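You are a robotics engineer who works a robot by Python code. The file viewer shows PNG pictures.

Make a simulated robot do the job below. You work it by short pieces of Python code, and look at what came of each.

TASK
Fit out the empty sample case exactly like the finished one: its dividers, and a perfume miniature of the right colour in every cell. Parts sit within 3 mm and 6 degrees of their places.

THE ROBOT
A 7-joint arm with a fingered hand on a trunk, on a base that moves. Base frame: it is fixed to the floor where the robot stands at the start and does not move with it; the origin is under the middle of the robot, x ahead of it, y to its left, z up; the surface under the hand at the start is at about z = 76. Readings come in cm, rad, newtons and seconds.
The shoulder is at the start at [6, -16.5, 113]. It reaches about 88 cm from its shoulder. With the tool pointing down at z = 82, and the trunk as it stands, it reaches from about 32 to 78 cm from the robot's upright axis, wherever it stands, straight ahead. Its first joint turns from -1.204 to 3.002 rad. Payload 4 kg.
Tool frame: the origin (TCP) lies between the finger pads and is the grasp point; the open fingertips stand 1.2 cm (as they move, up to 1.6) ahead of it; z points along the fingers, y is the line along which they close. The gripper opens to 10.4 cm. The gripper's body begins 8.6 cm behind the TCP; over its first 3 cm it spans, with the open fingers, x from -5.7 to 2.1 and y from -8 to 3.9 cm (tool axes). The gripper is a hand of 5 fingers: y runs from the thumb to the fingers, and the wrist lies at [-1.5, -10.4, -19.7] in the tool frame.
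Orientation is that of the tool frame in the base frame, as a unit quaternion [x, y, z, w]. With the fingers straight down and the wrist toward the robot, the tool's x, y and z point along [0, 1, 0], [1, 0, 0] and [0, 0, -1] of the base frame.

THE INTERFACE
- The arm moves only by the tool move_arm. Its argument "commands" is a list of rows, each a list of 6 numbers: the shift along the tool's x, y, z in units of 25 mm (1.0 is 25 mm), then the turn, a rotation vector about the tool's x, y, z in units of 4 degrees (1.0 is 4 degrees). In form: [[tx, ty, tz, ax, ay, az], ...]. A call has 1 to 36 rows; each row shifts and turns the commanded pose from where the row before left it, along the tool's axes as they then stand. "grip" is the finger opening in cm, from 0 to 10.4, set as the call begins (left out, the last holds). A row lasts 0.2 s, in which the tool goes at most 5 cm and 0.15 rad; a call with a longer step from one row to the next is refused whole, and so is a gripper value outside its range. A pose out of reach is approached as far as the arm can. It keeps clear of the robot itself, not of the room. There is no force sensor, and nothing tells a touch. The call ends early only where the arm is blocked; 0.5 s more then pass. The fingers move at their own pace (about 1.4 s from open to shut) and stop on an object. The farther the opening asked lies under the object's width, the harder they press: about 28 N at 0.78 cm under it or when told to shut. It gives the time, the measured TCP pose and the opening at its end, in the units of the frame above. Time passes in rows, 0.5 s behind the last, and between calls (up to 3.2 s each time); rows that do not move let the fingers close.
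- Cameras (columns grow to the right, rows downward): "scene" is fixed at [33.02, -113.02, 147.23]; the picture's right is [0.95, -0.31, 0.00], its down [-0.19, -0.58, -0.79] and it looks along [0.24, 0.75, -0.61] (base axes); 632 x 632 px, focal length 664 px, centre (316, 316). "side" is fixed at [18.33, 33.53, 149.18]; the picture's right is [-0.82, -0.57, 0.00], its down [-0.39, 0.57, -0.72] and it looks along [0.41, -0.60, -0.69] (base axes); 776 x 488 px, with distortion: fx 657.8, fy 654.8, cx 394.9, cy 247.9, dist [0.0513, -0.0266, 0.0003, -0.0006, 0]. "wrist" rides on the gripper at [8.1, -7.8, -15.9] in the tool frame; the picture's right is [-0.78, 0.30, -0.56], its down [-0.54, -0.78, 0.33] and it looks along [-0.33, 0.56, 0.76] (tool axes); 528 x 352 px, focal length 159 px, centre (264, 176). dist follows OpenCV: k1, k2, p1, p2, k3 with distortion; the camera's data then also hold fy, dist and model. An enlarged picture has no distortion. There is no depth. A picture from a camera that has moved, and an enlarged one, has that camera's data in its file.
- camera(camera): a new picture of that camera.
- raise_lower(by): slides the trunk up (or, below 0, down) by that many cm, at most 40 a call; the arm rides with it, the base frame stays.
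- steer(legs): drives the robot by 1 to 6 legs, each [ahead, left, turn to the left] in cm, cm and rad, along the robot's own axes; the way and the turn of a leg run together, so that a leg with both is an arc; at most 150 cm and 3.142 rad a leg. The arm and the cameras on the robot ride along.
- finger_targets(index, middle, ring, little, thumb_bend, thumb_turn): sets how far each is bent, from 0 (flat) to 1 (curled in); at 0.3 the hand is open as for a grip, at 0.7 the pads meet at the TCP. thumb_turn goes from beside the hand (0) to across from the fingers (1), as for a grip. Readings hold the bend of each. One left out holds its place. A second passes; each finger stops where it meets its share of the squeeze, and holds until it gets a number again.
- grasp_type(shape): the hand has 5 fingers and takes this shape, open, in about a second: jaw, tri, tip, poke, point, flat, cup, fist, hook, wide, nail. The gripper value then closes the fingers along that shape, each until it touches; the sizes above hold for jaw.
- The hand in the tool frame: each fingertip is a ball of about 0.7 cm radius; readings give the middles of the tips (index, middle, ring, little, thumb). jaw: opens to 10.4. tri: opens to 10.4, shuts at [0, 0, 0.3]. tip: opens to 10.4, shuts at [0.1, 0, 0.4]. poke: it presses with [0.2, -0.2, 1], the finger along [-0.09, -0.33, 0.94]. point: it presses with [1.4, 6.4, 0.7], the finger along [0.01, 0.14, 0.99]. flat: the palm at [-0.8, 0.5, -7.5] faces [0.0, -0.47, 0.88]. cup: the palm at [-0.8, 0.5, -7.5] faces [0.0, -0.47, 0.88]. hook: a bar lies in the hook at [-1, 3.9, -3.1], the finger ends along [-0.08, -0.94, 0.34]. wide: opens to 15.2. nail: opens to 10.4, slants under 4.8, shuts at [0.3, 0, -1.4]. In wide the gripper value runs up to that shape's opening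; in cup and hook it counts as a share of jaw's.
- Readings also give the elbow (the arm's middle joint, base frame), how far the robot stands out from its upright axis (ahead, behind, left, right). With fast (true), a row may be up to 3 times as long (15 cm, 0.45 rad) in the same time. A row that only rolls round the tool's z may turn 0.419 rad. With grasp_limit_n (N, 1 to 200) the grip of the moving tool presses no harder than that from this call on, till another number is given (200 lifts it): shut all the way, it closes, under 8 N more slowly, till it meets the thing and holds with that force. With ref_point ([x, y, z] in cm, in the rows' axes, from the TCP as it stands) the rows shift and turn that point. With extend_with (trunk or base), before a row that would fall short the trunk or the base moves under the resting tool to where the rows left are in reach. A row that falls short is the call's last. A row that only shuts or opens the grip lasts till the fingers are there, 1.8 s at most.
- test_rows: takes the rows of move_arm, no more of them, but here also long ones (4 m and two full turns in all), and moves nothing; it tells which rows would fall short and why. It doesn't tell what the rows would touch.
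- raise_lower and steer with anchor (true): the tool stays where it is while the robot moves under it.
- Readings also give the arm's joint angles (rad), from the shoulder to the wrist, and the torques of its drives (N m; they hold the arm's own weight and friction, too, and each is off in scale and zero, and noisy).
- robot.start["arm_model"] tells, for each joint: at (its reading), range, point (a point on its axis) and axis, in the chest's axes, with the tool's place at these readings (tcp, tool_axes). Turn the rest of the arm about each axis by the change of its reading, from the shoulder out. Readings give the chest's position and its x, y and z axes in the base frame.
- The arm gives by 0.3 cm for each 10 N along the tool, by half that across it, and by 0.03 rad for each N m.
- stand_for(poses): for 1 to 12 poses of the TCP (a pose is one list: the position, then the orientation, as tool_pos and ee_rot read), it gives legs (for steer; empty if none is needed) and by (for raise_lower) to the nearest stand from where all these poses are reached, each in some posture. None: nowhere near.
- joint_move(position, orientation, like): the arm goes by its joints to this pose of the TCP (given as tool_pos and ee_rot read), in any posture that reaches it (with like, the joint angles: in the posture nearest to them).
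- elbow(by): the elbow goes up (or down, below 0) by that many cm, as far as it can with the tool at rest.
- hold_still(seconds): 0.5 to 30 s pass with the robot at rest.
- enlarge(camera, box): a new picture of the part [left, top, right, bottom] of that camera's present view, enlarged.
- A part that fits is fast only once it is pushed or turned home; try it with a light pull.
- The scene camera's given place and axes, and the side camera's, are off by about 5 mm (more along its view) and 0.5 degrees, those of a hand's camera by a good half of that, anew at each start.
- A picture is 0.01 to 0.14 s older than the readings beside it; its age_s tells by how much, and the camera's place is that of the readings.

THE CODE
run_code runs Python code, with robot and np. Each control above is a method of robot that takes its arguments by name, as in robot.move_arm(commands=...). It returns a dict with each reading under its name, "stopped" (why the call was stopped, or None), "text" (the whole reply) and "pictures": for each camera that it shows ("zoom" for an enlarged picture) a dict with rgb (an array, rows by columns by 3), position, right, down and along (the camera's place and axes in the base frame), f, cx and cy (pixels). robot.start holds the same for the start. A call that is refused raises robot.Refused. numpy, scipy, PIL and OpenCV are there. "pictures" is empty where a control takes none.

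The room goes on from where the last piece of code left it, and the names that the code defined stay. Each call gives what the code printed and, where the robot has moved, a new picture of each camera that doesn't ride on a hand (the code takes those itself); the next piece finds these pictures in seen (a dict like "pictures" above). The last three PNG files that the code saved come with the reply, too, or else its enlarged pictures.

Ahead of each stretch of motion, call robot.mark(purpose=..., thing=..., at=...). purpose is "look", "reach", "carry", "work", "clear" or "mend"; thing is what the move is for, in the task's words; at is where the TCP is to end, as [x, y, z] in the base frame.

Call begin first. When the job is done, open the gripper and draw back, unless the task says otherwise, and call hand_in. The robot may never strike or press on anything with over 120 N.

Request:
begin()

```text
The code runs in /workdir/runs/start0.
time_s: 0.0
tool_pos: [51.84, 5.83, 109.38]
ee_rot: [0.708, 0.706, 0.0, -0.001]
opening: 10.35
shape: jaw
bend: [0.3, 0.3, 0.3, 0.3, 0.3, 0.97]
fingertips: [[0.63, 5.84, 0.32], [-1.12, 5.94, 0.34], [-2.83, 5.88, 0.06], [-4.3, 5.73, -1.93], [0.03, -5.83, 0.14]]
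joint angles: [1.946, 0.37, -1.501, 1.808, -1.824, 1.6, -1.716]
joint torques: [15.81, 0.98, 9.64, -1.29, -0.76, 0.0, -0.04]
elbow: [36.15, -27.09, 124.94]
trunk travel left (down, up): [-62.5, 28.5]
robot x, y, heading: [0.19, -0.37, 0.001]
stands out: [59.4, 24.0, 24.0, 33.0]
chest position: [0.29, -0.16, 113.02]
chest axes: [[1.0, 0.0, -0.0028], [0.0, 1.0, 0.0014], [0.0028, -0.0014, 1.0]]
at 0 s; pictures: scene, side
```

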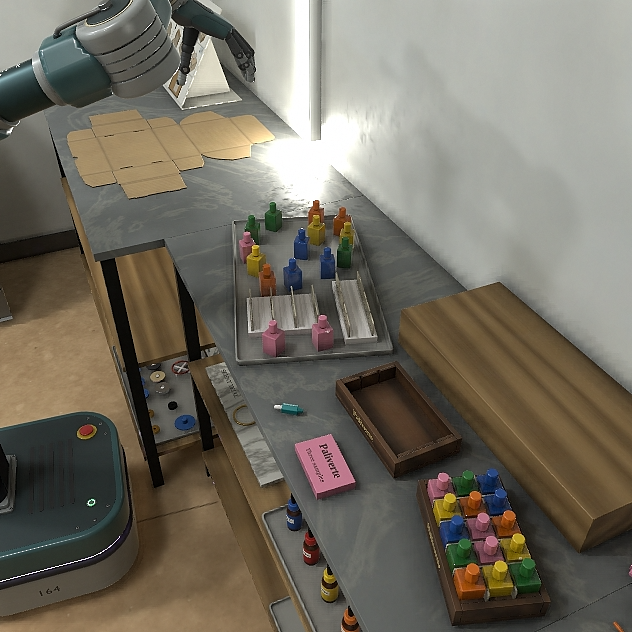

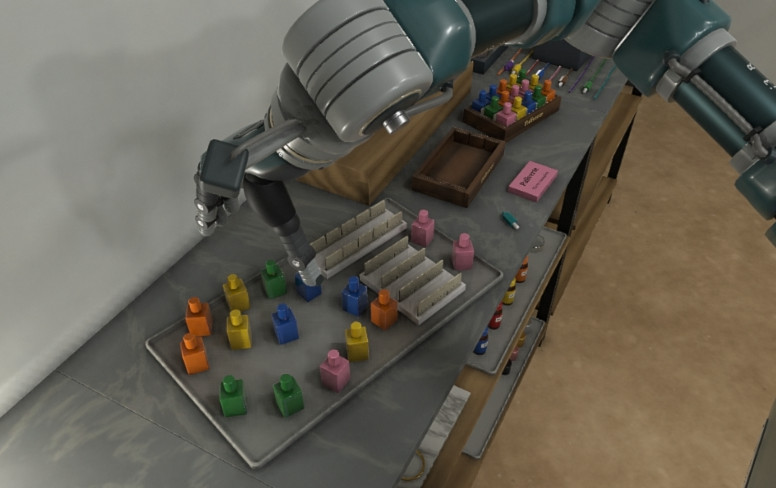

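```python
from PIL import Image
print(robot.start.keys())
for k,v in robot.start.items():
    if k not in('pictures','text'): print(k,v)
for c,p in robot.start['pictures'].items():
    print(c,{k:(v if k!='rgb' else v.shape) for k,v in p.items()})
def sv(p,name,scale=1):
    im=Image.fromarray(p['rgb'])
    if scale!=1: im=im.resize((int(im.width*scale),int(im.height*scale)),Image.LANCZOS)
    im.save(name)
Z={}
def zoom(name,cam,box):
    r=robot.enlarge(camera=cam,box=box)
    p=r['pictures']['zoom']; Z[name]=p; sv(p,name+'.png')
    print(name,{k:(v if k!='rgb' else v.shape) for k,v in p.items()})
    return p
zoom('fin','scene',[405,460,565,632])
zoom('emp','scene',[325,345,475,495])
zoom('div','scene',[235,255,395,375])
```

```text
dict_keys(['stopped', 'text', 'time_s', 'tool_pos', 'ee_rot', 'opening', 'shape', 'bend', 'fingertips', 'joint angles', 'joint torques', 'elbow', 'trunk travel left (down, up)', 'robot x, y, heading', 'stands out', 'chest position', 'chest axes', 'pictures', 'arm_model'])
stopped None
time_s 0.0
tool_pos [51.84, 5.83, 109.38]
ee_rot [0.708, 0.706, 0.0, -0.001]
opening 10.35
shape jaw
bend [0.3, 0.3, 0.3, 0.3, 0.3, 0.97]
fingertips [[0.63, 5.84, 0.32], [-1.12, 5.94, 0.34], [-2.83, 5.88, 0.06], [-4.3, 5.73, -1.93], [0.03, -5.83, 0.14]]
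joint angles [1.946, 0.37, -1.501, 1.808, -1.824, 1.6, -1.716]
joint torques [15.81, 0.98, 9.64, -1.29, -0.76, 0.0, -0.04]
elbow [36.15, -27.09, 124.94]
trunk travel left (down, up) [-62.5, 28.5]
robot x, y, heading [0.19, -0.37, 0.001]
stands out [59.4, 24.0, 24.0, 33.0]
chest position [0.29, -0.16, 113.02]
chest axes [[1.0, 0.0, -0.0028], [0.0, 1.0, 0.0014], [0.0028, -0.0014, 1.0]]
arm_model {'at': [1.94569, 0.36984, -1.50168, 1.80851, -1.82422, 1.60047, -1.71566], 'range': [[-1.15192, 2.96706], [-0.40143, 2.56563], [-2.56563, 2.56563], [0.03491, 2.51327], [-2.86234, 2.86234], [-2.00713, 2.00713], [-3.00197, 3.00197]], 'point': [[5.69, -9.34, 0.02], [5.69, -16.34, 0.03], [14.53, -20.02, 3.54], [35.77, -26.75, 12.13], [38.6, -16.88, 14.01], [40.7, 4.64, 16.39], [44.03, 4.64, 12.01]], 'axis': [[0.0, -1.0, 0.0014], [0.3687, -0.0013, -0.9295], [0.8667, -0.361, 0.3443], [-0.3911, -0.0632, 0.9182], [0.0968, 0.9893, 0.1093], [-0.788, 0.1433, -0.5987], [0.6048, -0.0013, -0.7964]], 'slides': [False, False, False, False, False, False, False], 'tcp': [51.22, 6.11, -3.3], 'tool_axes': [[-0.0001, 1.0, -0.0017], [1.0, 0.0001, 0.0038], [0.0038, -0.0017, -1.0]]}
scene {'position': array([  33.02, -113.02,  147.23]), 'right': array([ 0.9516, -0.3072,  0.    ]), 'down': array([-0.1883, -0.5832, -0.7902]), 'along': array([ 0.2427,  0.752 , -0.6129]), 'f': 663.5, 'cx': 316.0, 'cy': 316.0, 'age_s': 0.111, 'rgb': (632, 632, 3)}
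wrist {'position': array([ 43.87,  13.9 , 125.4 ]), 'right': array([ 0.2966, -0.7771,  0.555 ]), 'down': array([-0.7781, -0.5336, -0.3312]), 'along': array([ 0.5536, -0.3336, -0.763 ]), 'f': 159.2, 'cx': 264.0, 'cy': 176.0, 'age_s': 0.094, 'rgb': (352, 528, 3)}
side {'position': array([ 18.33,  33.53, 149.18]), 'right': array([-0.8226, -0.5687,  0.    ]), 'down': array([-0.3918,  0.5667, -0.7248]), 'along': array([ 0.4121, -0.5962, -0.689 ]), 'f': 657.8, 'cx': 394.9, 'cy': 247.9, 'fy': 654.8, 'dist': array([ 0.0513, -0.0266,  0.0003, -0.0006,  0.    ]), 'model': 'radial', 'age_s': 0.086, 'rgb': (488, 776, 3)}
fin {'position': array([  33.02, -113.02,  147.23]), 'right': array([ 0.9516, -0.3072,  0.    ]), 'down': array([-0.1883, -0.5832, -0.7902]), 'along': array([ 0.2427,  0.752 , -0.6129]), 'f': 2438.0, 'cx': -305.0, 'cy': -529.1, 'age_s': 0.111, 'rgb': (632, 632, 3)}
emp {'position': array([  33.02, -113.02,  147.23]), 'right': array([ 0.9516, -0.3072,  0.    ]), 'down': array([-0.1883, -0.5832, -0.7902]), 'along': array([ 0.2427,  0.752 , -0.6129]), 'f': 2795.5, 'cx': -37.9, 'cy': -122.2, 'age_s': 0.111, 'rgb': (632, 632, 3)}
div {'position': array([  33.02, -113.02,  147.23]), 'right': array([ 0.9516, -0.3072,  0.    ]), 'down': array([-0.1883, -0.5832, -0.7902]), 'along': array([ 0.2427,  0.752 , -0.6129]), 'f': 2620.8, 'cx': 319.9, 'cy': 319.9, 'age_s': 0.111, 'rgb': (632, 632, 3)}
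at 0 s; pictures: fin.png, emp.png, div.png
```

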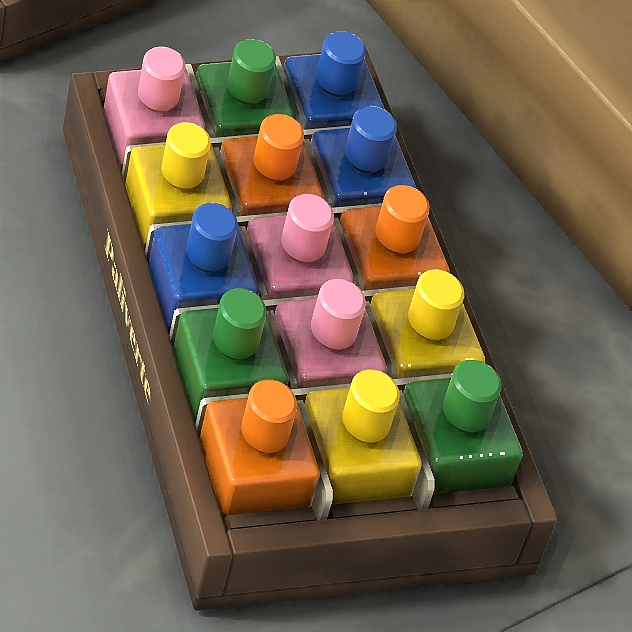

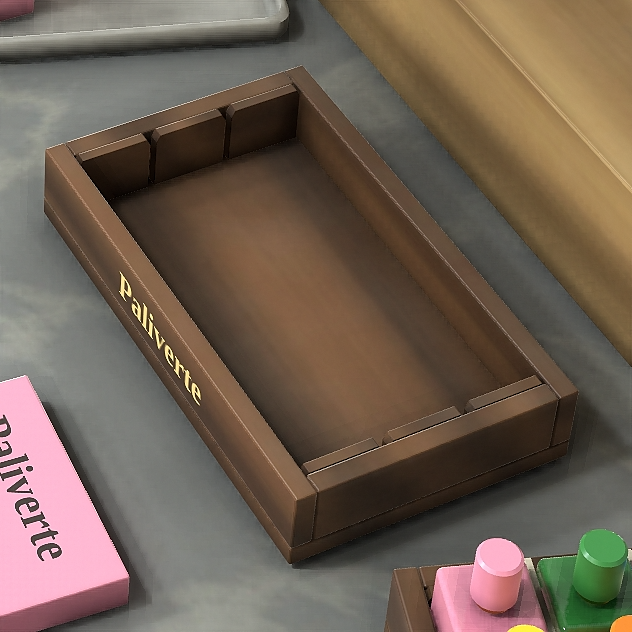

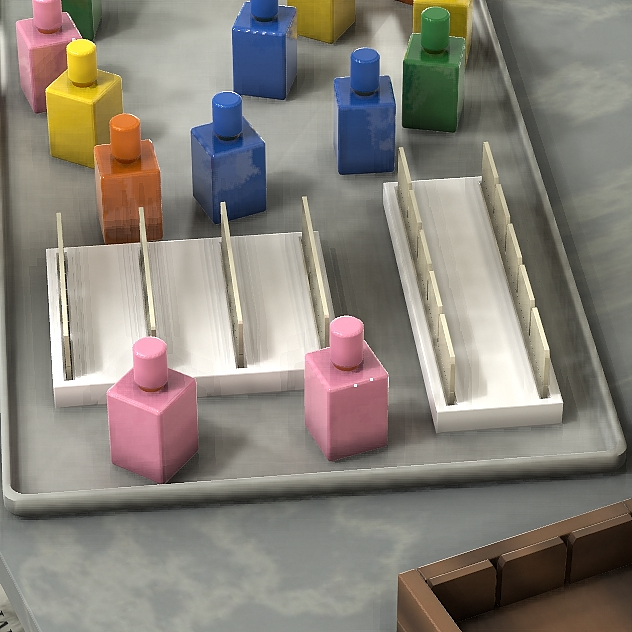

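```python
zoom('sdiv','side',[295,185,485,335])
zoom('sbot','side',[160,240,410,430])
r=robot.camera(camera='wrist'); W0=r['pictures']['wrist']; sv(W0,'w0.png',2)
```

```text
sdiv {'position': array([ 18.33,  33.53, 149.18]), 'right': array([-0.8226, -0.5687,  0.    ]), 'down': array([-0.3918,  0.5667, -0.7248]), 'along': array([ 0.4121, -0.5962, -0.689 ]), 'f': 2129.7, 'cx': 403.7, 'cy': 204.3, 'age_s': 0.086, 'rgb': (487, 776, 3)}
sbot {'position': array([ 18.33,  33.53, 149.18]), 'right': array([-0.8226, -0.5687,  0.    ]), 'down': array([-0.3918,  0.5667, -0.7248]), 'along': array([ 0.4121, -0.5962, -0.689 ]), 'f': 1686.5, 'cx': 667.8, 'cy': 20.3, 'age_s': 0.086, 'rgb': (487, 776, 3)}
at 0 s; pictures: sdiv.png, sbot.png, w0.png
```

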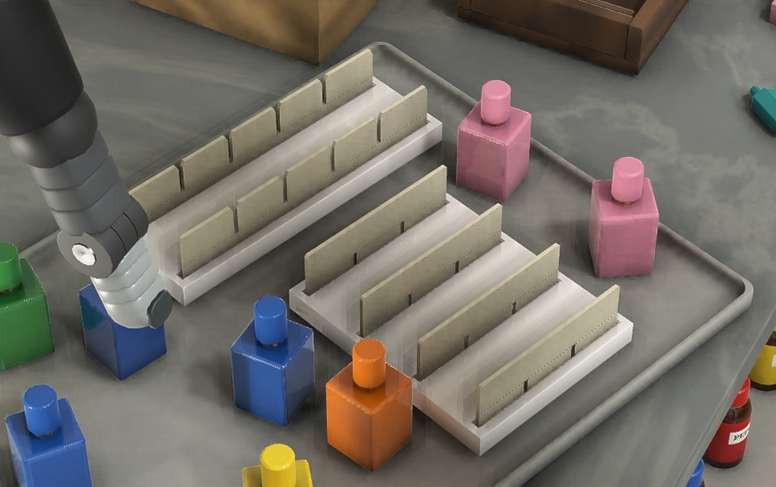

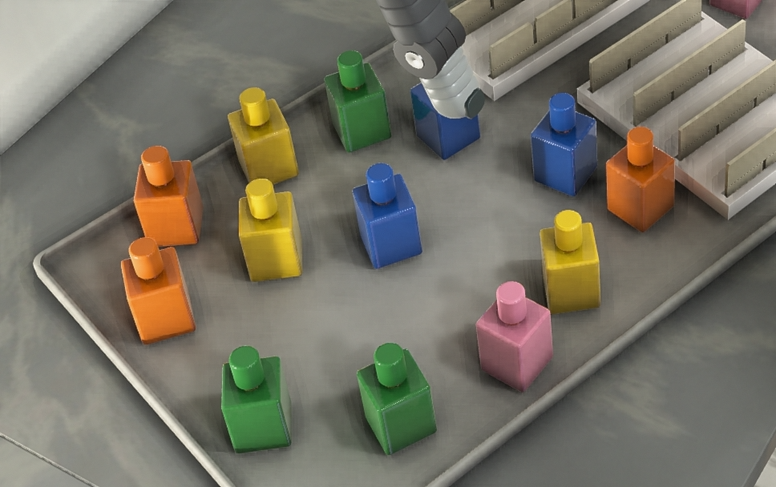

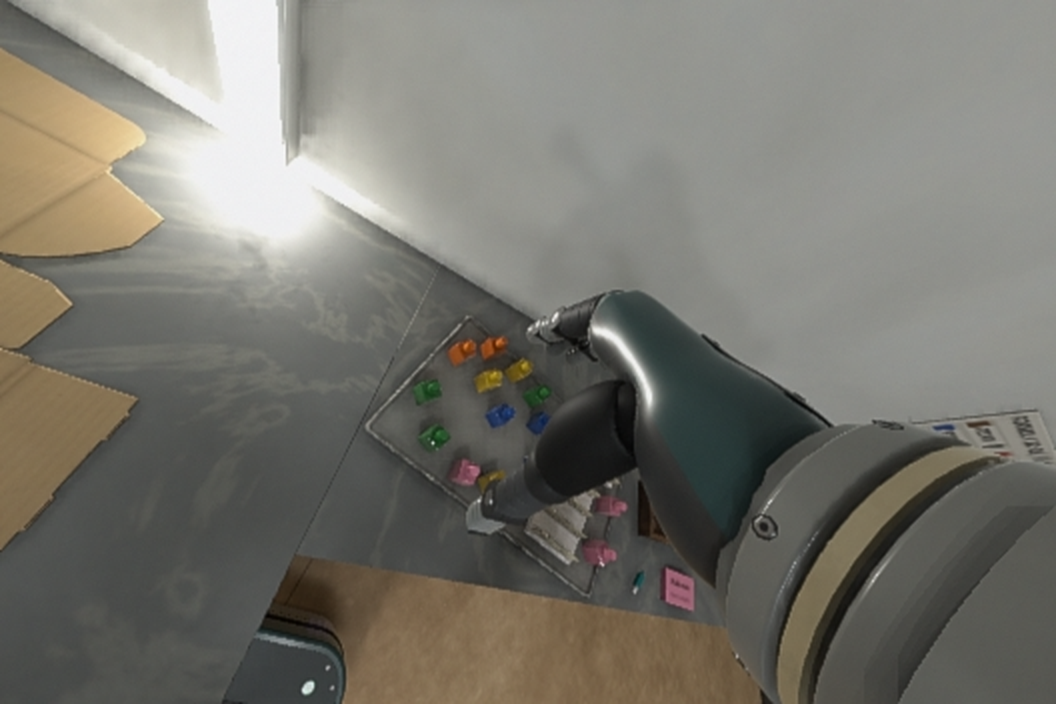

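```python
zoom('semp','side',[400,115,530,215])
zoom('sfin','side',[450,55,580,150])
zoom('bot','scene',[225,185,375,335])
```

```text
semp {'position': array([ 18.33,  33.53, 149.18]), 'right': array([-0.8226, -0.5687,  0.    ]), 'down': array([-0.3918,  0.5667, -0.7248]), 'along': array([ 0.4121, -0.5962, -0.689 ]), 'f': 3198.0, 'cx': 47.8, 'cy': 647.8, 'age_s': 0.086, 'rgb': (487, 776, 3)}
sfin {'position': array([ 18.33,  33.53, 149.18]), 'right': array([-0.8226, -0.5687,  0.    ]), 'down': array([-0.3918,  0.5667, -0.7248]), 'along': array([ 0.4121, -0.5962, -0.689 ]), 'f': 3374.5, 'cx': -225.5, 'cy': 989.9, 'age_s': 0.086, 'rgb': (487, 776, 3)}
bot {'position': array([  33.02, -113.02,  147.23]), 'right': array([ 0.9516, -0.3072,  0.    ]), 'down': array([-0.1883, -0.5832, -0.7902]), 'along': array([ 0.2427,  0.752 , -0.6129]), 'f': 2795.5, 'cx': 383.4, 'cy': 551.9, 'age_s': 0.111, 'rgb': (632, 632, 3)}
at 0 s; pictures: semp.png, sfin.png, bot.png
```

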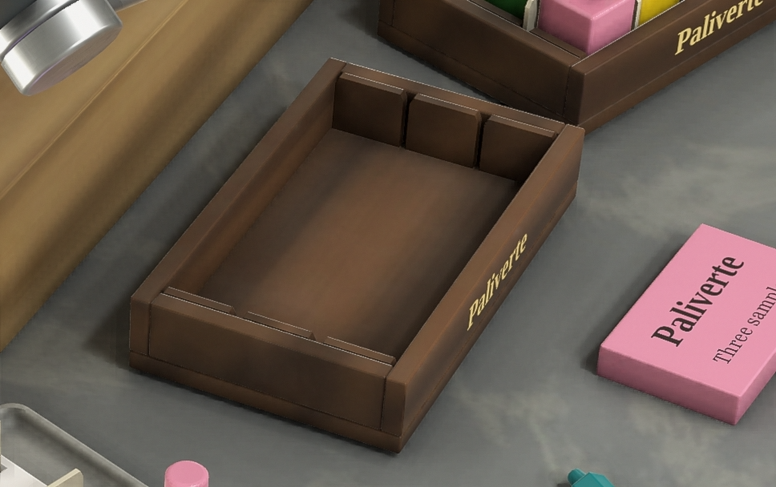

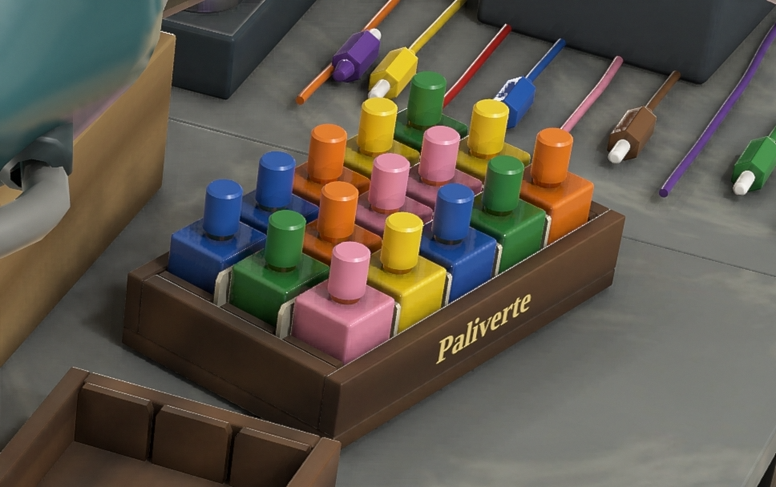

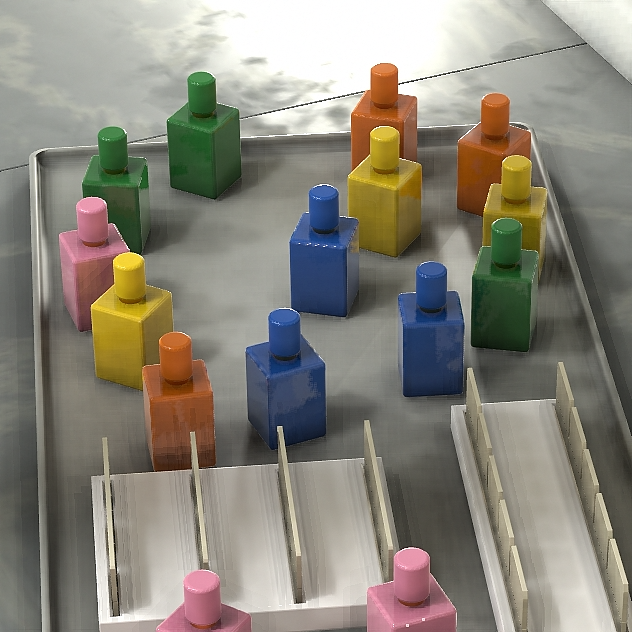

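```python
import cv2
from scipy.spatial.transform import Rotation as Rot
from scipy.optimize import least_squares
np.set_printoptions(precision=3,suppress=True,linewidth=150)
def ray(p,uv):
    d=p['along']+p['right']*(uv[0]-p['cx'])/p['f']+p['down']*(uv[1]-p['cy'])/p['f']
    return np.array(p['position'],float),d/np.linalg.norm(d)
def proj(p,X):
    X=np.asarray(X,float)-p['position']
    z=X@p['along']
    return np.stack([p['cx']+p['f']*(X@p['right'])/z,p['cy']+p['f']*(X@p['down'])/z],-1)
def tri(*obs):
    A=np.zeros((3,3));b=np.zeros(3);rs=[]
    for p,uv in obs:
        o,d=ray(p,uv);M=np.eye(3)-np.outer(d,d);A+=M;b+=M@o;rs.append((o,M))
    X=np.linalg.solve(A,b)
    return X,[round(float(np.linalg.norm(M@(X-o))),2) for o,M in rs]
def onz(p,uv,z):
    o,d=ray(p,uv);return o+d*(z-o[2])/d[2]
for a,b in [((47,148),(404,382)),((302,67),(131,298)),((577,391),(331,58)),((296,500),(584,129)),((293,563),(575,198)),((45,209),(400,453))]:
    print(tri((Z['emp'],a),(Z['semp'],b)))
print('caps')
caps=[('g',(201,79),(245,360)),('g',(112,134),(389,357)),('o',(384,70),(145,250)),('o',(495,101),(155,158)),('y',(384,134),(260,190)),('y',(516,163),(253,98)),('g',(506,226),(350,61)),('b',(323,193),(381,175)),('b',(285,317),(562,104)),('o',(175,341),(639,138)),('y',(129,262),(568,222)),('p',(91,205),(511,294))]
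for c,a,b in caps: print(c,tri((Z['bot'],a),(Z['sbot'],b)))
for c,a,b in [('p',(150,347),(628,167)),('p',(346,326),(496,90))]: print(c,tri((Z['div'],a),(Z['sdiv'],b)))
print('fin')
fa=[(163,60),(253,53),(343,45),(187,137),(280,129),(373,121),(213,218),(309,209),(406,200),(241,305),(340,295),(440,286),(270,397),(373,387),(476,378)]
fb=[(349,252),(287,220),(224,189),(403,222),(339,191),(277,161),(455,193),(390,163),(328,133),(505,165),(441,135),(379,107),(554,138),(490,108),(428,80)]
for a,b in zip(fa,fb): print(tri((Z['fin'],a),(Z['sfin'],b)))
print('div')
for a,b in [((59,213),(479,384)),((141,208),(419,339)),((223,203),(361,295)),((304,197),(306,254)),((401,148),(180,238)),((486,142),(129,191)),((444,343),(426,86)),((536,338),(371,49))]:
    print(tri((Z['div'],a),(Z['sdiv'],b)))
```

```text
(array([ 57.874, -45.285,  79.113]), [0.18, 0.18])
(array([ 68.316, -43.952,  79.016]), [0.08, 0.08])
(array([ 70.363, -61.236,  79.17 ]), [0.12, 0.12])
(array([ 59.943, -62.572,  79.162]), [0.2, 0.2])
(array([ 60.008, -62.553,  75.996]), [0.3, 0.3])
(array([ 57.806, -45.225,  76.017]), [0.26, 0.26])
caps
g (array([62.027,  6.067, 81.651]), [0.06, 0.06])
g (array([56.528,  2.009, 81.671]), [0.13, 0.13])
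o (array([70.886,  4.175, 81.705]), [0.01, 0.01])
o (array([75.066, -0.444, 81.729]), [0.06, 0.06])
y (array([68.887, -2.002, 81.774]), [0.01, 0.01])
y (array([73.884, -6.566, 81.839]), [0.03, 0.03])
g (array([ 71.479, -11.773,  81.851]), [0.0, 0.0])
b (array([64.462, -6.415, 81.774]), [0.07, 0.07])
b (array([ 59.787, -15.978,  81.821]), [0.15, 0.15])
o (array([ 54.836, -16.323,  81.819]), [0.16, 0.16])
y (array([54.501, -9.51 , 81.755]), [0.17, 0.17])
p (array([54.033, -4.223, 81.756]), [0.16, 0.16])
p (array([ 51.594, -32.697,  81.995]), [0.23, 0.23])
p (array([ 59.566, -33.809,  82.017]), [0.15, 0.15])
fin
(array([ 63.297, -68.821,  82.783]), [0.16, 0.16])
(array([ 66.247, -69.486,  82.806]), [0.15, 0.15])
(array([ 69.263, -70.097,  82.81 ]), [0.13, 0.13])
(array([ 62.619, -71.838,  82.809]), [0.18, 0.18])
(array([ 65.619, -72.465,  82.81 ]), [0.15, 0.15])
(array([ 68.62 , -73.1  ,  82.808]), [0.14, 0.14])
(array([ 61.965, -74.828,  82.832]), [0.2, 0.2])
(array([ 64.99 , -75.431,  82.82 ]), [0.16, 0.16])
(array([ 68.012, -76.079,  82.842]), [0.16, 0.16])
(array([ 61.332, -77.819,  82.826]), [0.21, 0.21])
(array([ 64.337, -78.433,  82.851]), [0.18, 0.18])
(array([ 67.36 , -79.075,  82.826]), [0.19, 0.19])
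(array([ 60.682, -80.78 ,  82.827]), [0.22, 0.22])
(array([ 63.701, -81.422,  82.859]), [0.19, 0.19])
(array([ 66.721, -82.079,  82.843]), [0.18, 0.18])
div
(array([ 50.97 , -19.222,  79.613]), [0.17, 0.17])
(array([ 54.582, -19.94 ,  79.606]), [0.13, 0.13])
(array([ 58.218, -20.67 ,  79.613]), [0.07, 0.07])
(array([ 61.812, -21.352,  79.631]), [0.05, 0.05])
(array([ 67.291, -18.899,  79.573]), [0.03, 0.03])
(array([ 71.129, -19.857,  79.755]), [0.01, 0.01])
(array([ 63.769, -33.931,  80.185]), [0.18, 0.18])
(array([ 67.608, -34.717,  80.175]), [0.09, 0.09])
at 0 s; pictures: none, as the robot has not moved
```

```python
import time,pickle
def mosaic(cam,box,k=6):
    l,t,r,b=box
    if cam=='scene': tw,th,f0,cx0,cy0,W,H=105,105,663.5,316,316,632,632
    elif cam=='side': tw,th,f0,cx0,cy0,W,H=129,81,657.8,394.9,247.9,776,488
    else: tw,th,f0,cx0,cy0,W,H=88,58,159.2,264,176,528,352
    f=f0*k;cx=(cx0-l)*k;cy=(cy0-t)*k
    out=np.zeros((int((b-t)*k),int((r-l)*k),3),np.float32);wt=np.zeros(out.shape[:2],np.float32)
    nx=max(1,int(np.ceil((r-l-8)/(tw-8))));ny=max(1,int(np.ceil((b-t-8)/(th-8))))
    for y in (np.linspace(t,b-th,ny) if ny>1 else [(t+b-th)/2]):
        for x in (np.linspace(l,r-tw,nx) if nx>1 else [(l+r-tw)/2]):
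            x=int(np.clip(round(x),0,W-tw));y_=int(np.clip(round(y),0,H-th))
            p=robot.enlarge(camera=cam,box=[x,y_,x+tw,y_+th])['pictures']['zoom']
            s=f/p['f']
            M=np.array([[s,0,cx-s*p['cx']+0.5*s-0.5],[0,s,cy-s*p['cy']+0.5*s-0.5]])
            m=np.ones(p['rgb'].shape[:2],np.float32);m[:2]=0;m[-2:]=0;m[:,:2]=0;m[:,-2:]=0
            m=cv2.distanceTransform(m.astype(np.uint8),cv2.DIST_L1,3).clip(0,20)+1e-3
            w=cv2.warpAffine(m,M,out.shape[1::-1])
            out+=cv2.warpAffine(p['rgb'].astype(np.float32),M,out.shape[1::-1],flags=cv2.INTER_CUBIC,borderMode=cv2.BORDER_REPLICATE)*w[...,None];wt+=w
    q={kk:p[kk] for kk in('position','right','down','along')}
    q.update(f=f,cx=cx,cy=cy,cam=cam,rgb=(out/np.maximum(wt,1e-6)[...,None]).clip(0,255).astype(np.uint8))
    return q
t0=time.time()
MS=mosaic('scene',[215,180,575,632]); print(time.time()-t0)
MD=mosaic('side',[135,50,585,475]); print(time.time()-t0)
MSh=mosaic('scene',[140,0,280,105])
MW=mosaic('wrist',[170,140,370,310]); print(time.time()-t0)
pickle.dump((MS,MD,MSh,MW),open('m0.pkl','wb'))
def crop(p,box,s=1):
    l,t,r,b=[int(v) for v in box]
    q=dict(p);H,W=p['rgb'].shape[:2]
    l=max(l,0);t=max(t,0);r=min(r,W);b=min(b,H)
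    im=p['rgb'][t:b,l:r]
    if s!=1: im=cv2.resize(im,None,fx=s,fy=s,interpolation=cv2.INTER_CUBIC if s>1 else cv2.INTER_AREA)
    q.update(rgb=im.copy(),f=p['f']*s,cx=(p['cx']-l)*s,cy=(p['cy']-t)*s);return q
sv(MSh,'a.png');sv(crop(MD,[250,400,1300,1500]),'b.png');sv(MW,'c.png')
```

```text
45.37686276435852
103.00203919410706
111.96888208389282
at 0 s; pictures: a.png, b.png, c.png
```

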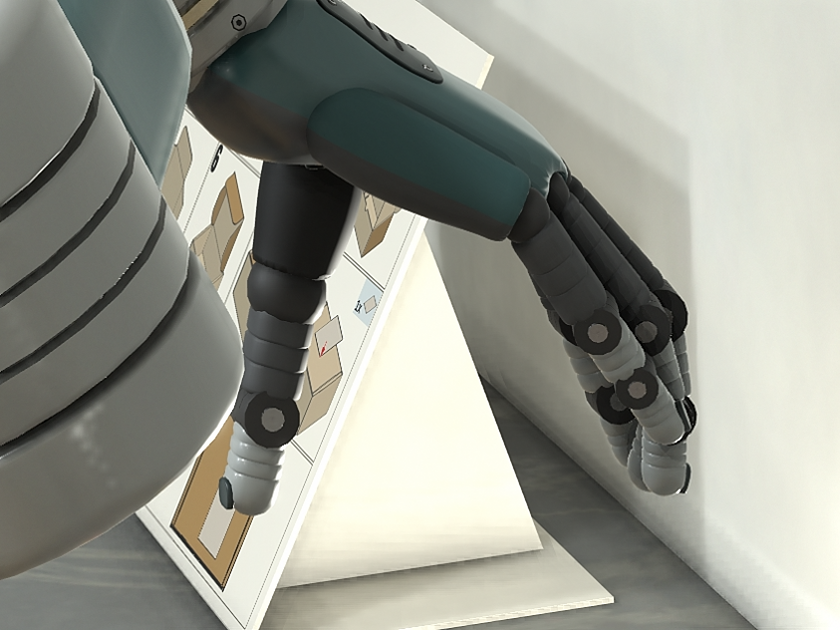

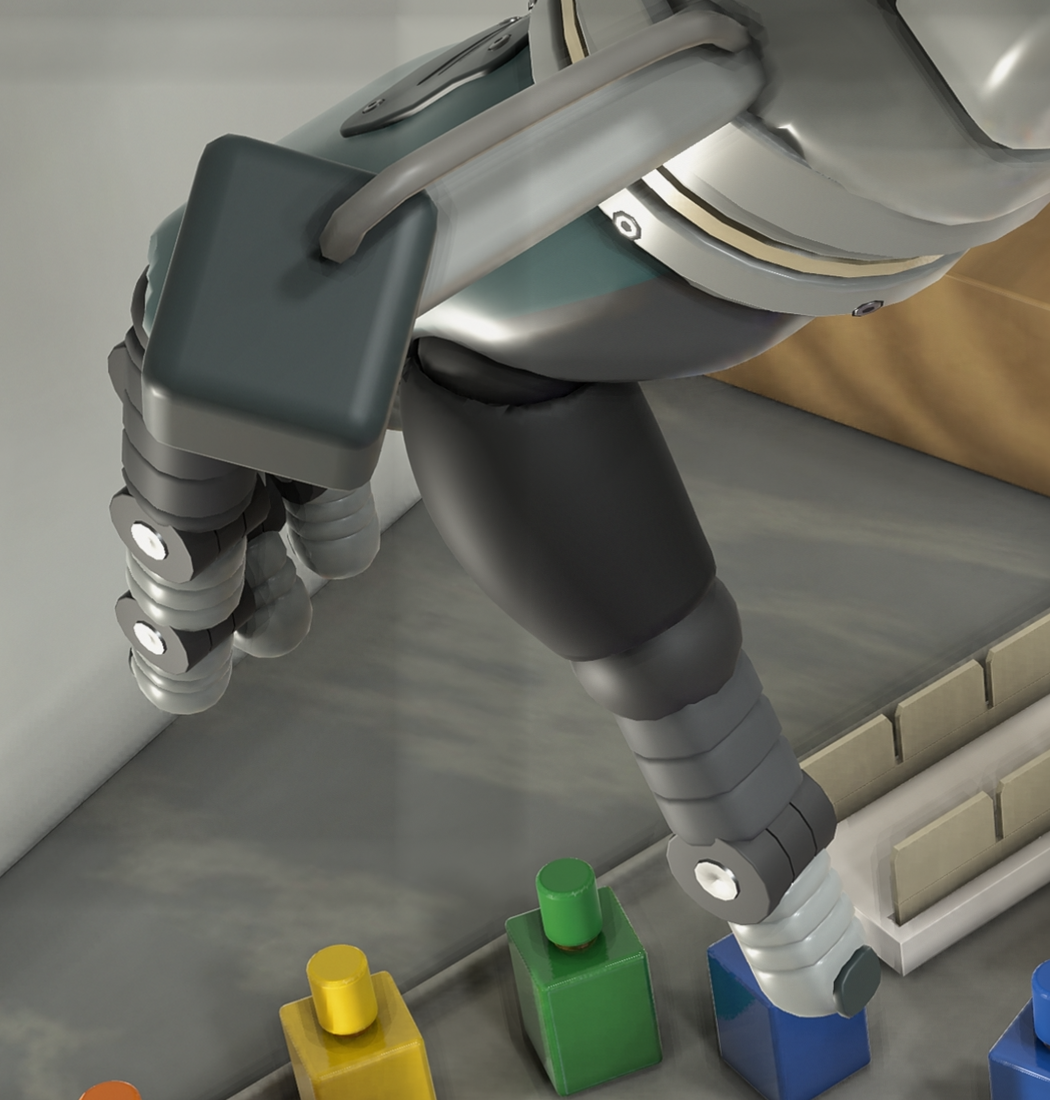

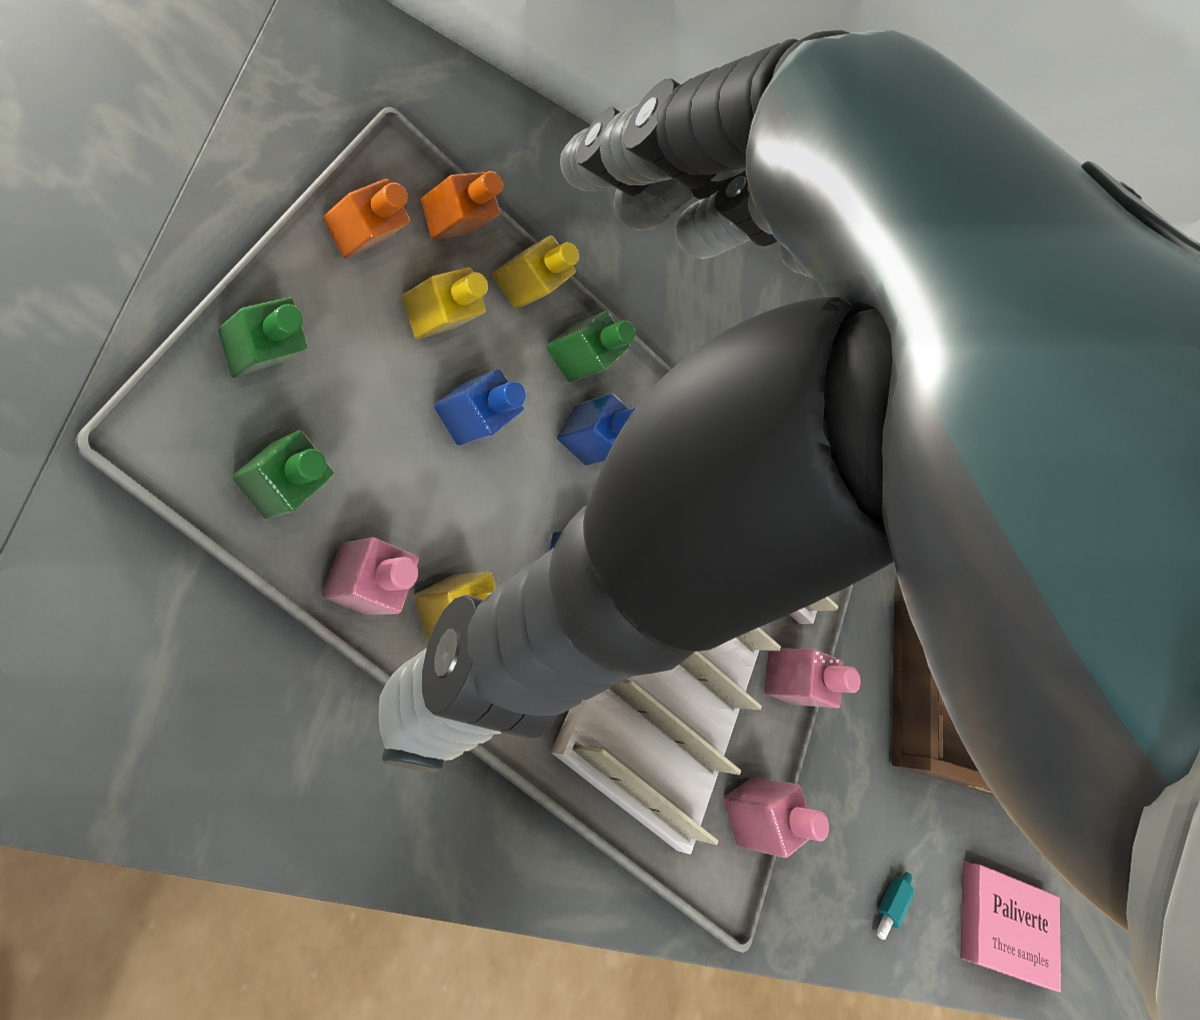

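```python
def around(p,X,half,s=1,halfv=None):
    u,v=proj(p,X);hv=halfv or half
    return crop(p,[u-half,v-hv,u+half,v+hv],s)
C={}
C['sd']=around(MS,[60,-26,78],450,1.4,330);sv(C['sd'],'a.png')
C['dd']=around(MD,[60,-26,78],560,1.2,400);sv(C['dd'],'b.png')
```

```text
at 0 s; pictures: a.png, b.png
```

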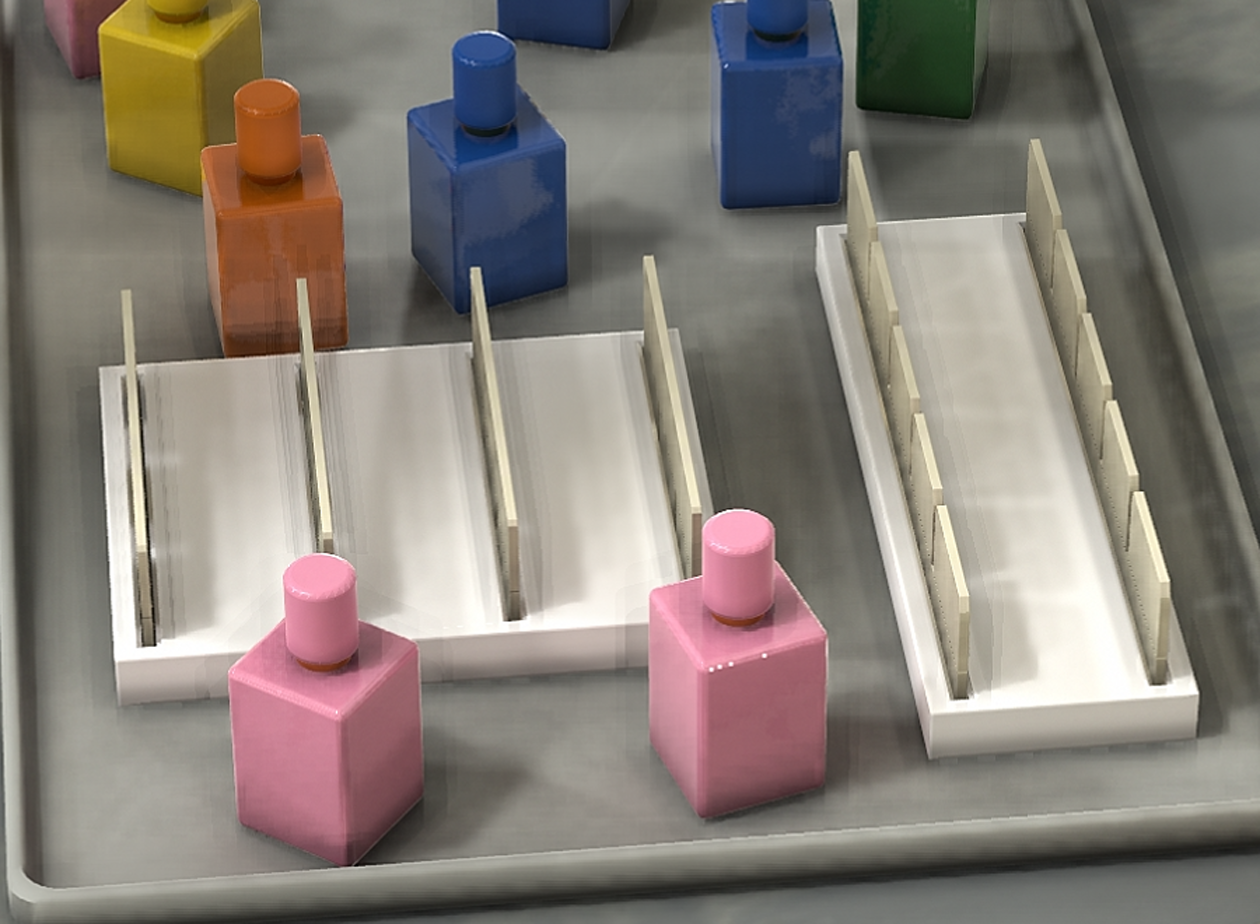

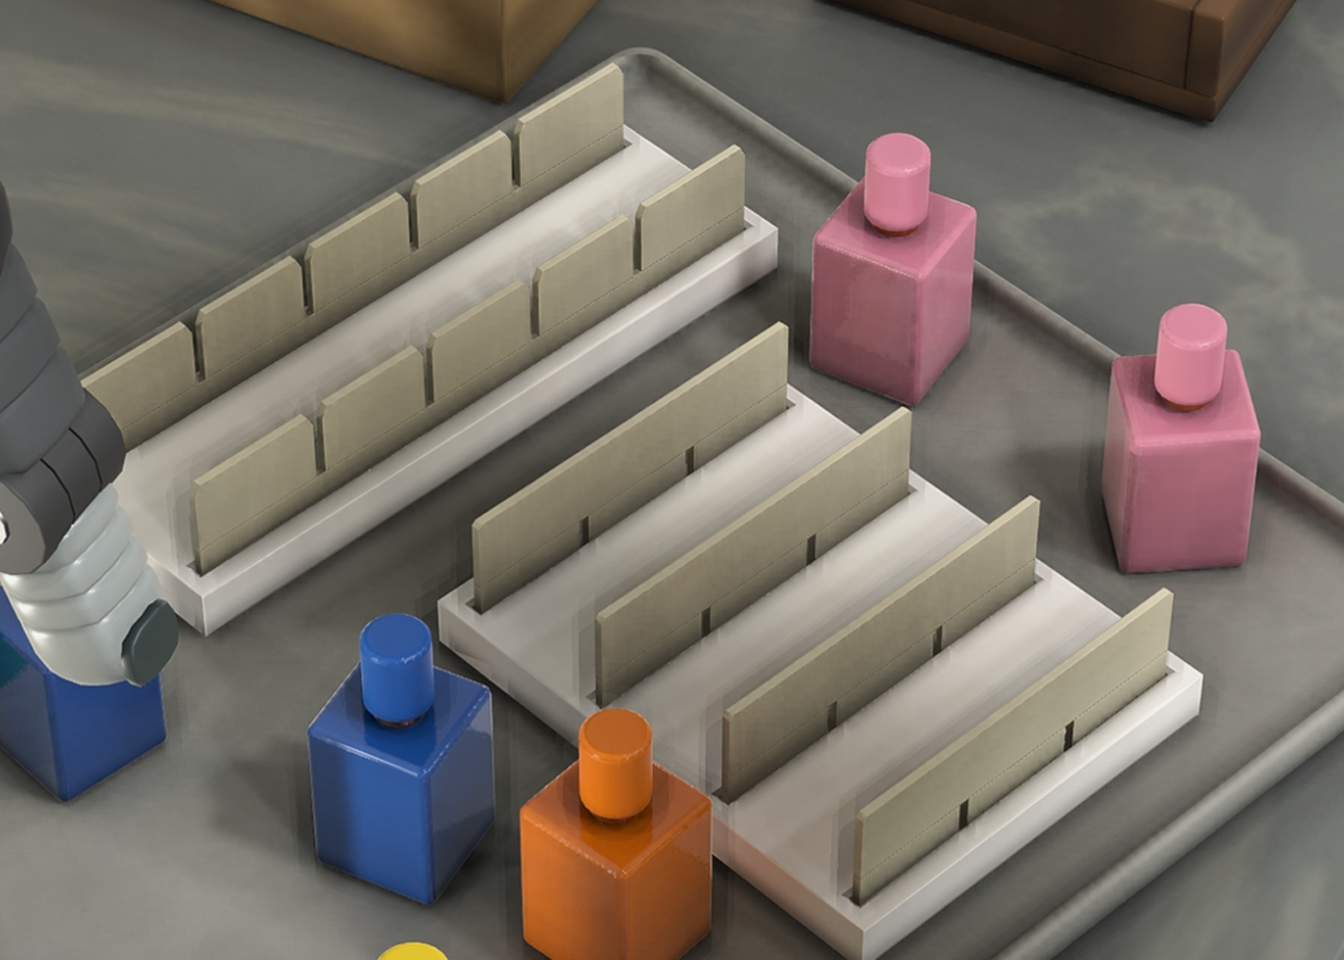

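```python
C['se']=around(MS,[64,-53.3,78],420,1.4,380);sv(C['se'],'a.png')
C['de']=around(MD,[64,-53.3,78],310,2,260);sv(C['de'],'b.png')
```

```text
at 0 s; pictures: a.png, b.png
```

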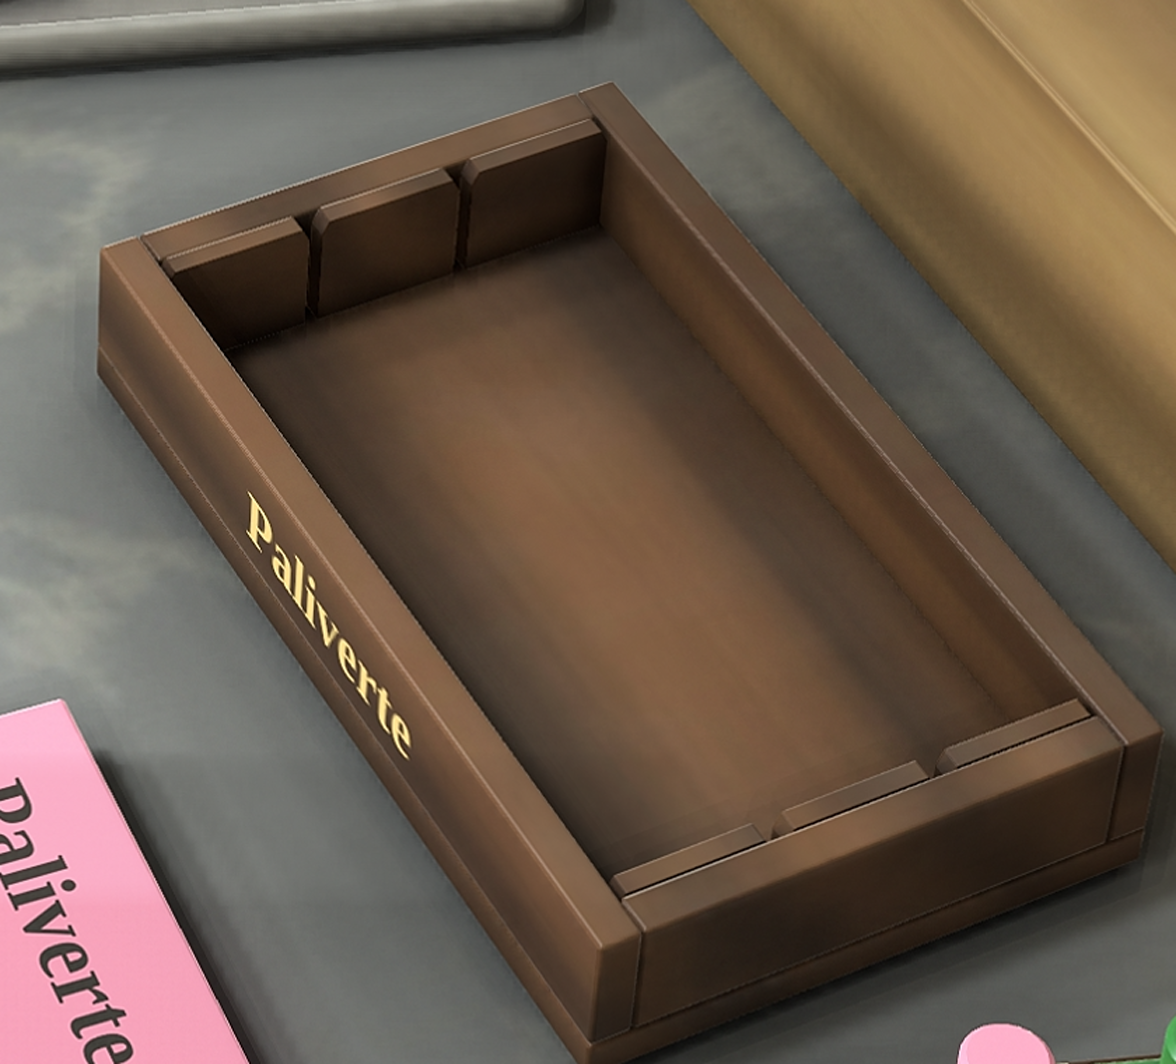

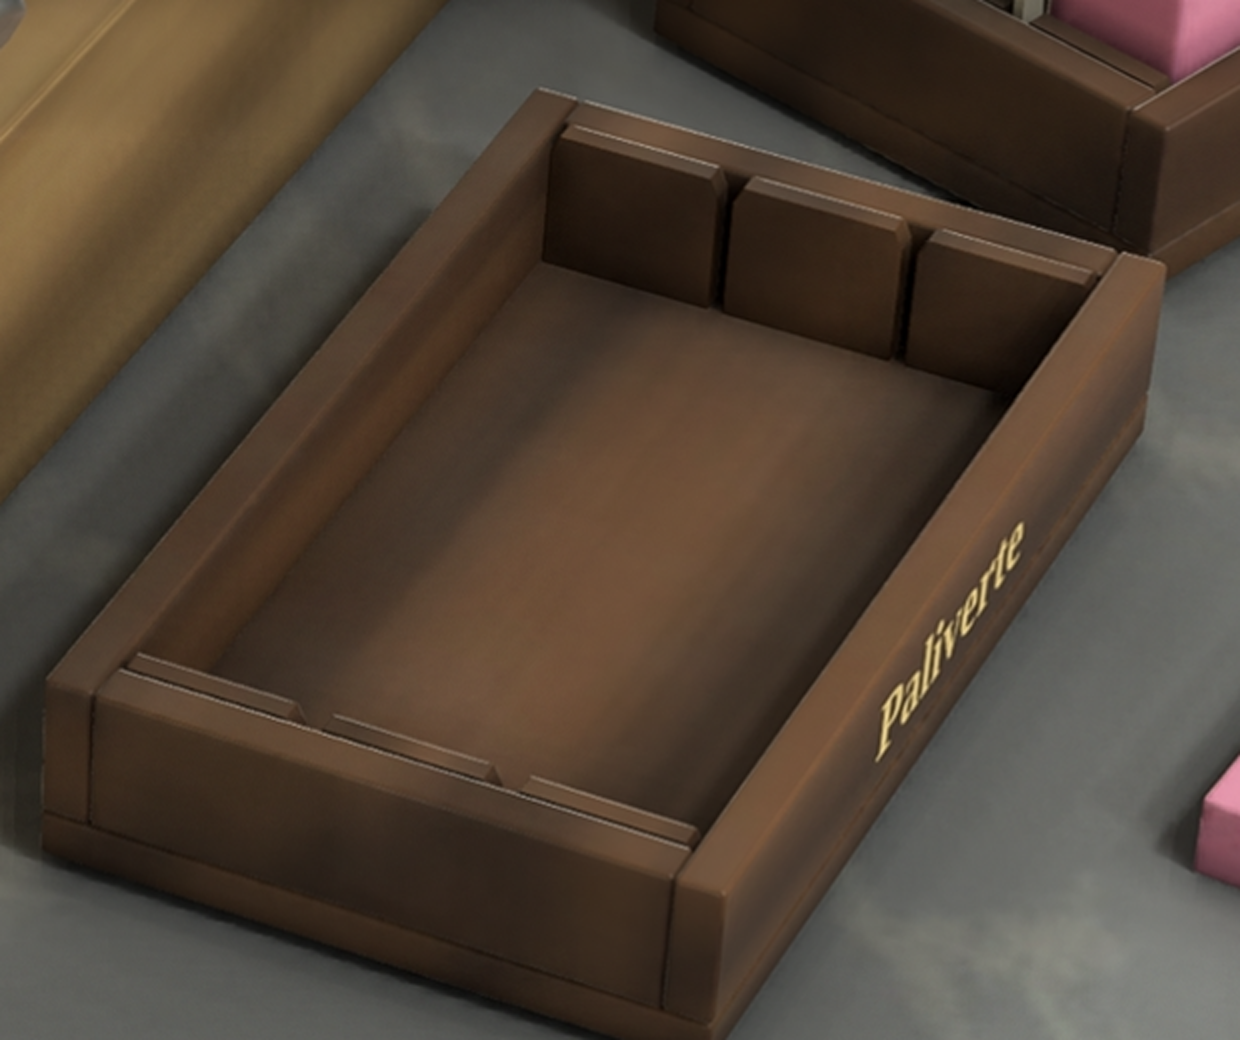

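```python
open('lib.py','w').write('''
import numpy as np, cv2
from scipy.spatial.transform import Rotation as Rot
from scipy.optimize import least_squares
''')
def camR(p):
    M=np.stack([p['right'],p['down'],p['along']],1).astype(float)
    U,_,V=np.linalg.svd(M);return U@V
def which(p):
    if 'cam' in p: return p['cam']
    if np.linalg.norm(p['position']-np.array([33.02,-113.02,147.23]))<.1: return 'scene'
    if np.linalg.norm(p['position']-np.array([18.33,33.53,149.18]))<.1: return 'side'
    return 'wrist'
CAL={'scene':np.zeros(6),'side':np.zeros(6),'wrist':np.zeros(6)}
def cor(p,cal=None):
    c=(cal or CAL)[which(p)];q=dict(p)
    R0=camR(p);R=R0@Rot.from_rotvec(np.radians(c[3:])).as_matrix()
    q.update(position=p['position']+R0@c[:3],right=R[:,0],down=R[:,1],along=R[:,2],cam=which(p));return q
def strip(p): 
    q={k:v for k,v in p.items() if k!='rgb'};q['cam']=which(p);return q
OBS=[]  # name, picture, uv, sigma px
def ob(n,p,uv,s=1.5): OBS.append((n,strip(p),np.array(uv,float)+0.5,s))
def ob2(n,p,a,q,b,s=1.5): ob(n,p,a,s);ob(n,q,b,s)
names=['g1','g2','o1','o2','y1','y2','g3','b1','b2','o3','y3','p3']
for n,(c,a,b) in zip(names,caps): ob2('cap_'+n,Z['bot'],a,Z['sbot'],b,1.0)
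for n,a,b in [('cap_p1',(320,574),(1192,326)),('cap_p2',(738,531),(898,153)),('cap_o3',(267,98),(615,733)),('cap_b2',(484,49),(395,638)),
 ('s1f',(127,291),(860,815)),('s1n',(142,549),(1168,590)),('s2f',(302,279),(727,714)),('s2n',(326,535),(1035,497)),('s3f',(476,268),(601,617)),('s3n',(512,522),(906,407)),('s4f',(648,257),(476,521)),('s4n',(695,509),(784,323)),
 ('l1f',(854,152),(196,481)),('l1n',(963,600),(738,146)),('l2n',(1163,585),(617,65)),
 ('rk_a',(816,227),(204,596)),('rk_b',(928,715),(777,228)),('rk_c',(99,367),(863,920)),('rk_d',(116,662),(1202,673)),('rk_e',(679,329),(439,600))]:
    ob2(n,C['sd'],a,C['dd'],b,2)
for n,a,b in [('cFL',(102,248),(723,895)),('cFR',(612,82),(47,679)),('cNR',(1162,732),(539,88)),('cNL',(601,945),(1166,264))]: ob2(n,C['se'],a,C['de'],b,2.5)
for i,(a,b) in enumerate(zip(fa,fb)): ob2('fin_%d'%i,Z['fin'],a,Z['sfin'],b,1.0)
for n,a in [('cap_g1',(288,320)),('cap_g2',(311,465)),('cap_o1',(394,196)),('cap_o2',(492,184)),('cap_y1',(474,286)),('cap_y2',(568,254)),('cap_g3',(625,332)),('cap_b1',(512,395)),('cap_p3',(403,572)),('cap_p2',(849,680)),('cap_p1',(817,826))]: ob(n,MW,a,1.5)
def pose(r):
    return np.array(r['tool_pos'],float),Rot.from_quat(r['ee_rot']).as_matrix()
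P0,R0=pose(robot.start)
tipsW=P0+np.array(robot.start['fingertips'])@R0.T
print(tipsW)
cb=crop(MD,[250,400,1300,1500])
def draw(p,pts,name,rad=None,corr=True):
    im=p['rgb'].copy();q=cor(p) if corr else p
    for X in pts:
        u,v=proj(q,X)-0.5;z=(X-q['position'])@q['along']
        cv2.drawMarker(im,(int(round(u)),int(round(v))),(255,0,0),cv2.MARKER_CROSS,9,1)
        if rad: cv2.circle(im,(int(round(u)),int(round(v))),int(rad*q['f']/z),(255,0,0),1,cv2.LINE_AA)
    Image.fromarray(im).save(name)
draw(MSh,tipsW,'a.png',.7);draw(cb,tipsW,'b.png',.7);draw(MW,tipsW,'c.png',.7)
```

```text
[[ 57.681   6.444 109.053]
 [ 57.776   4.694 109.03 ]
 [ 57.712   2.983 109.308]
 [ 57.561   1.511 111.296]
 [ 46.01    5.877 109.248]]
at 0 s; pictures: a.png, b.png, c.png
```

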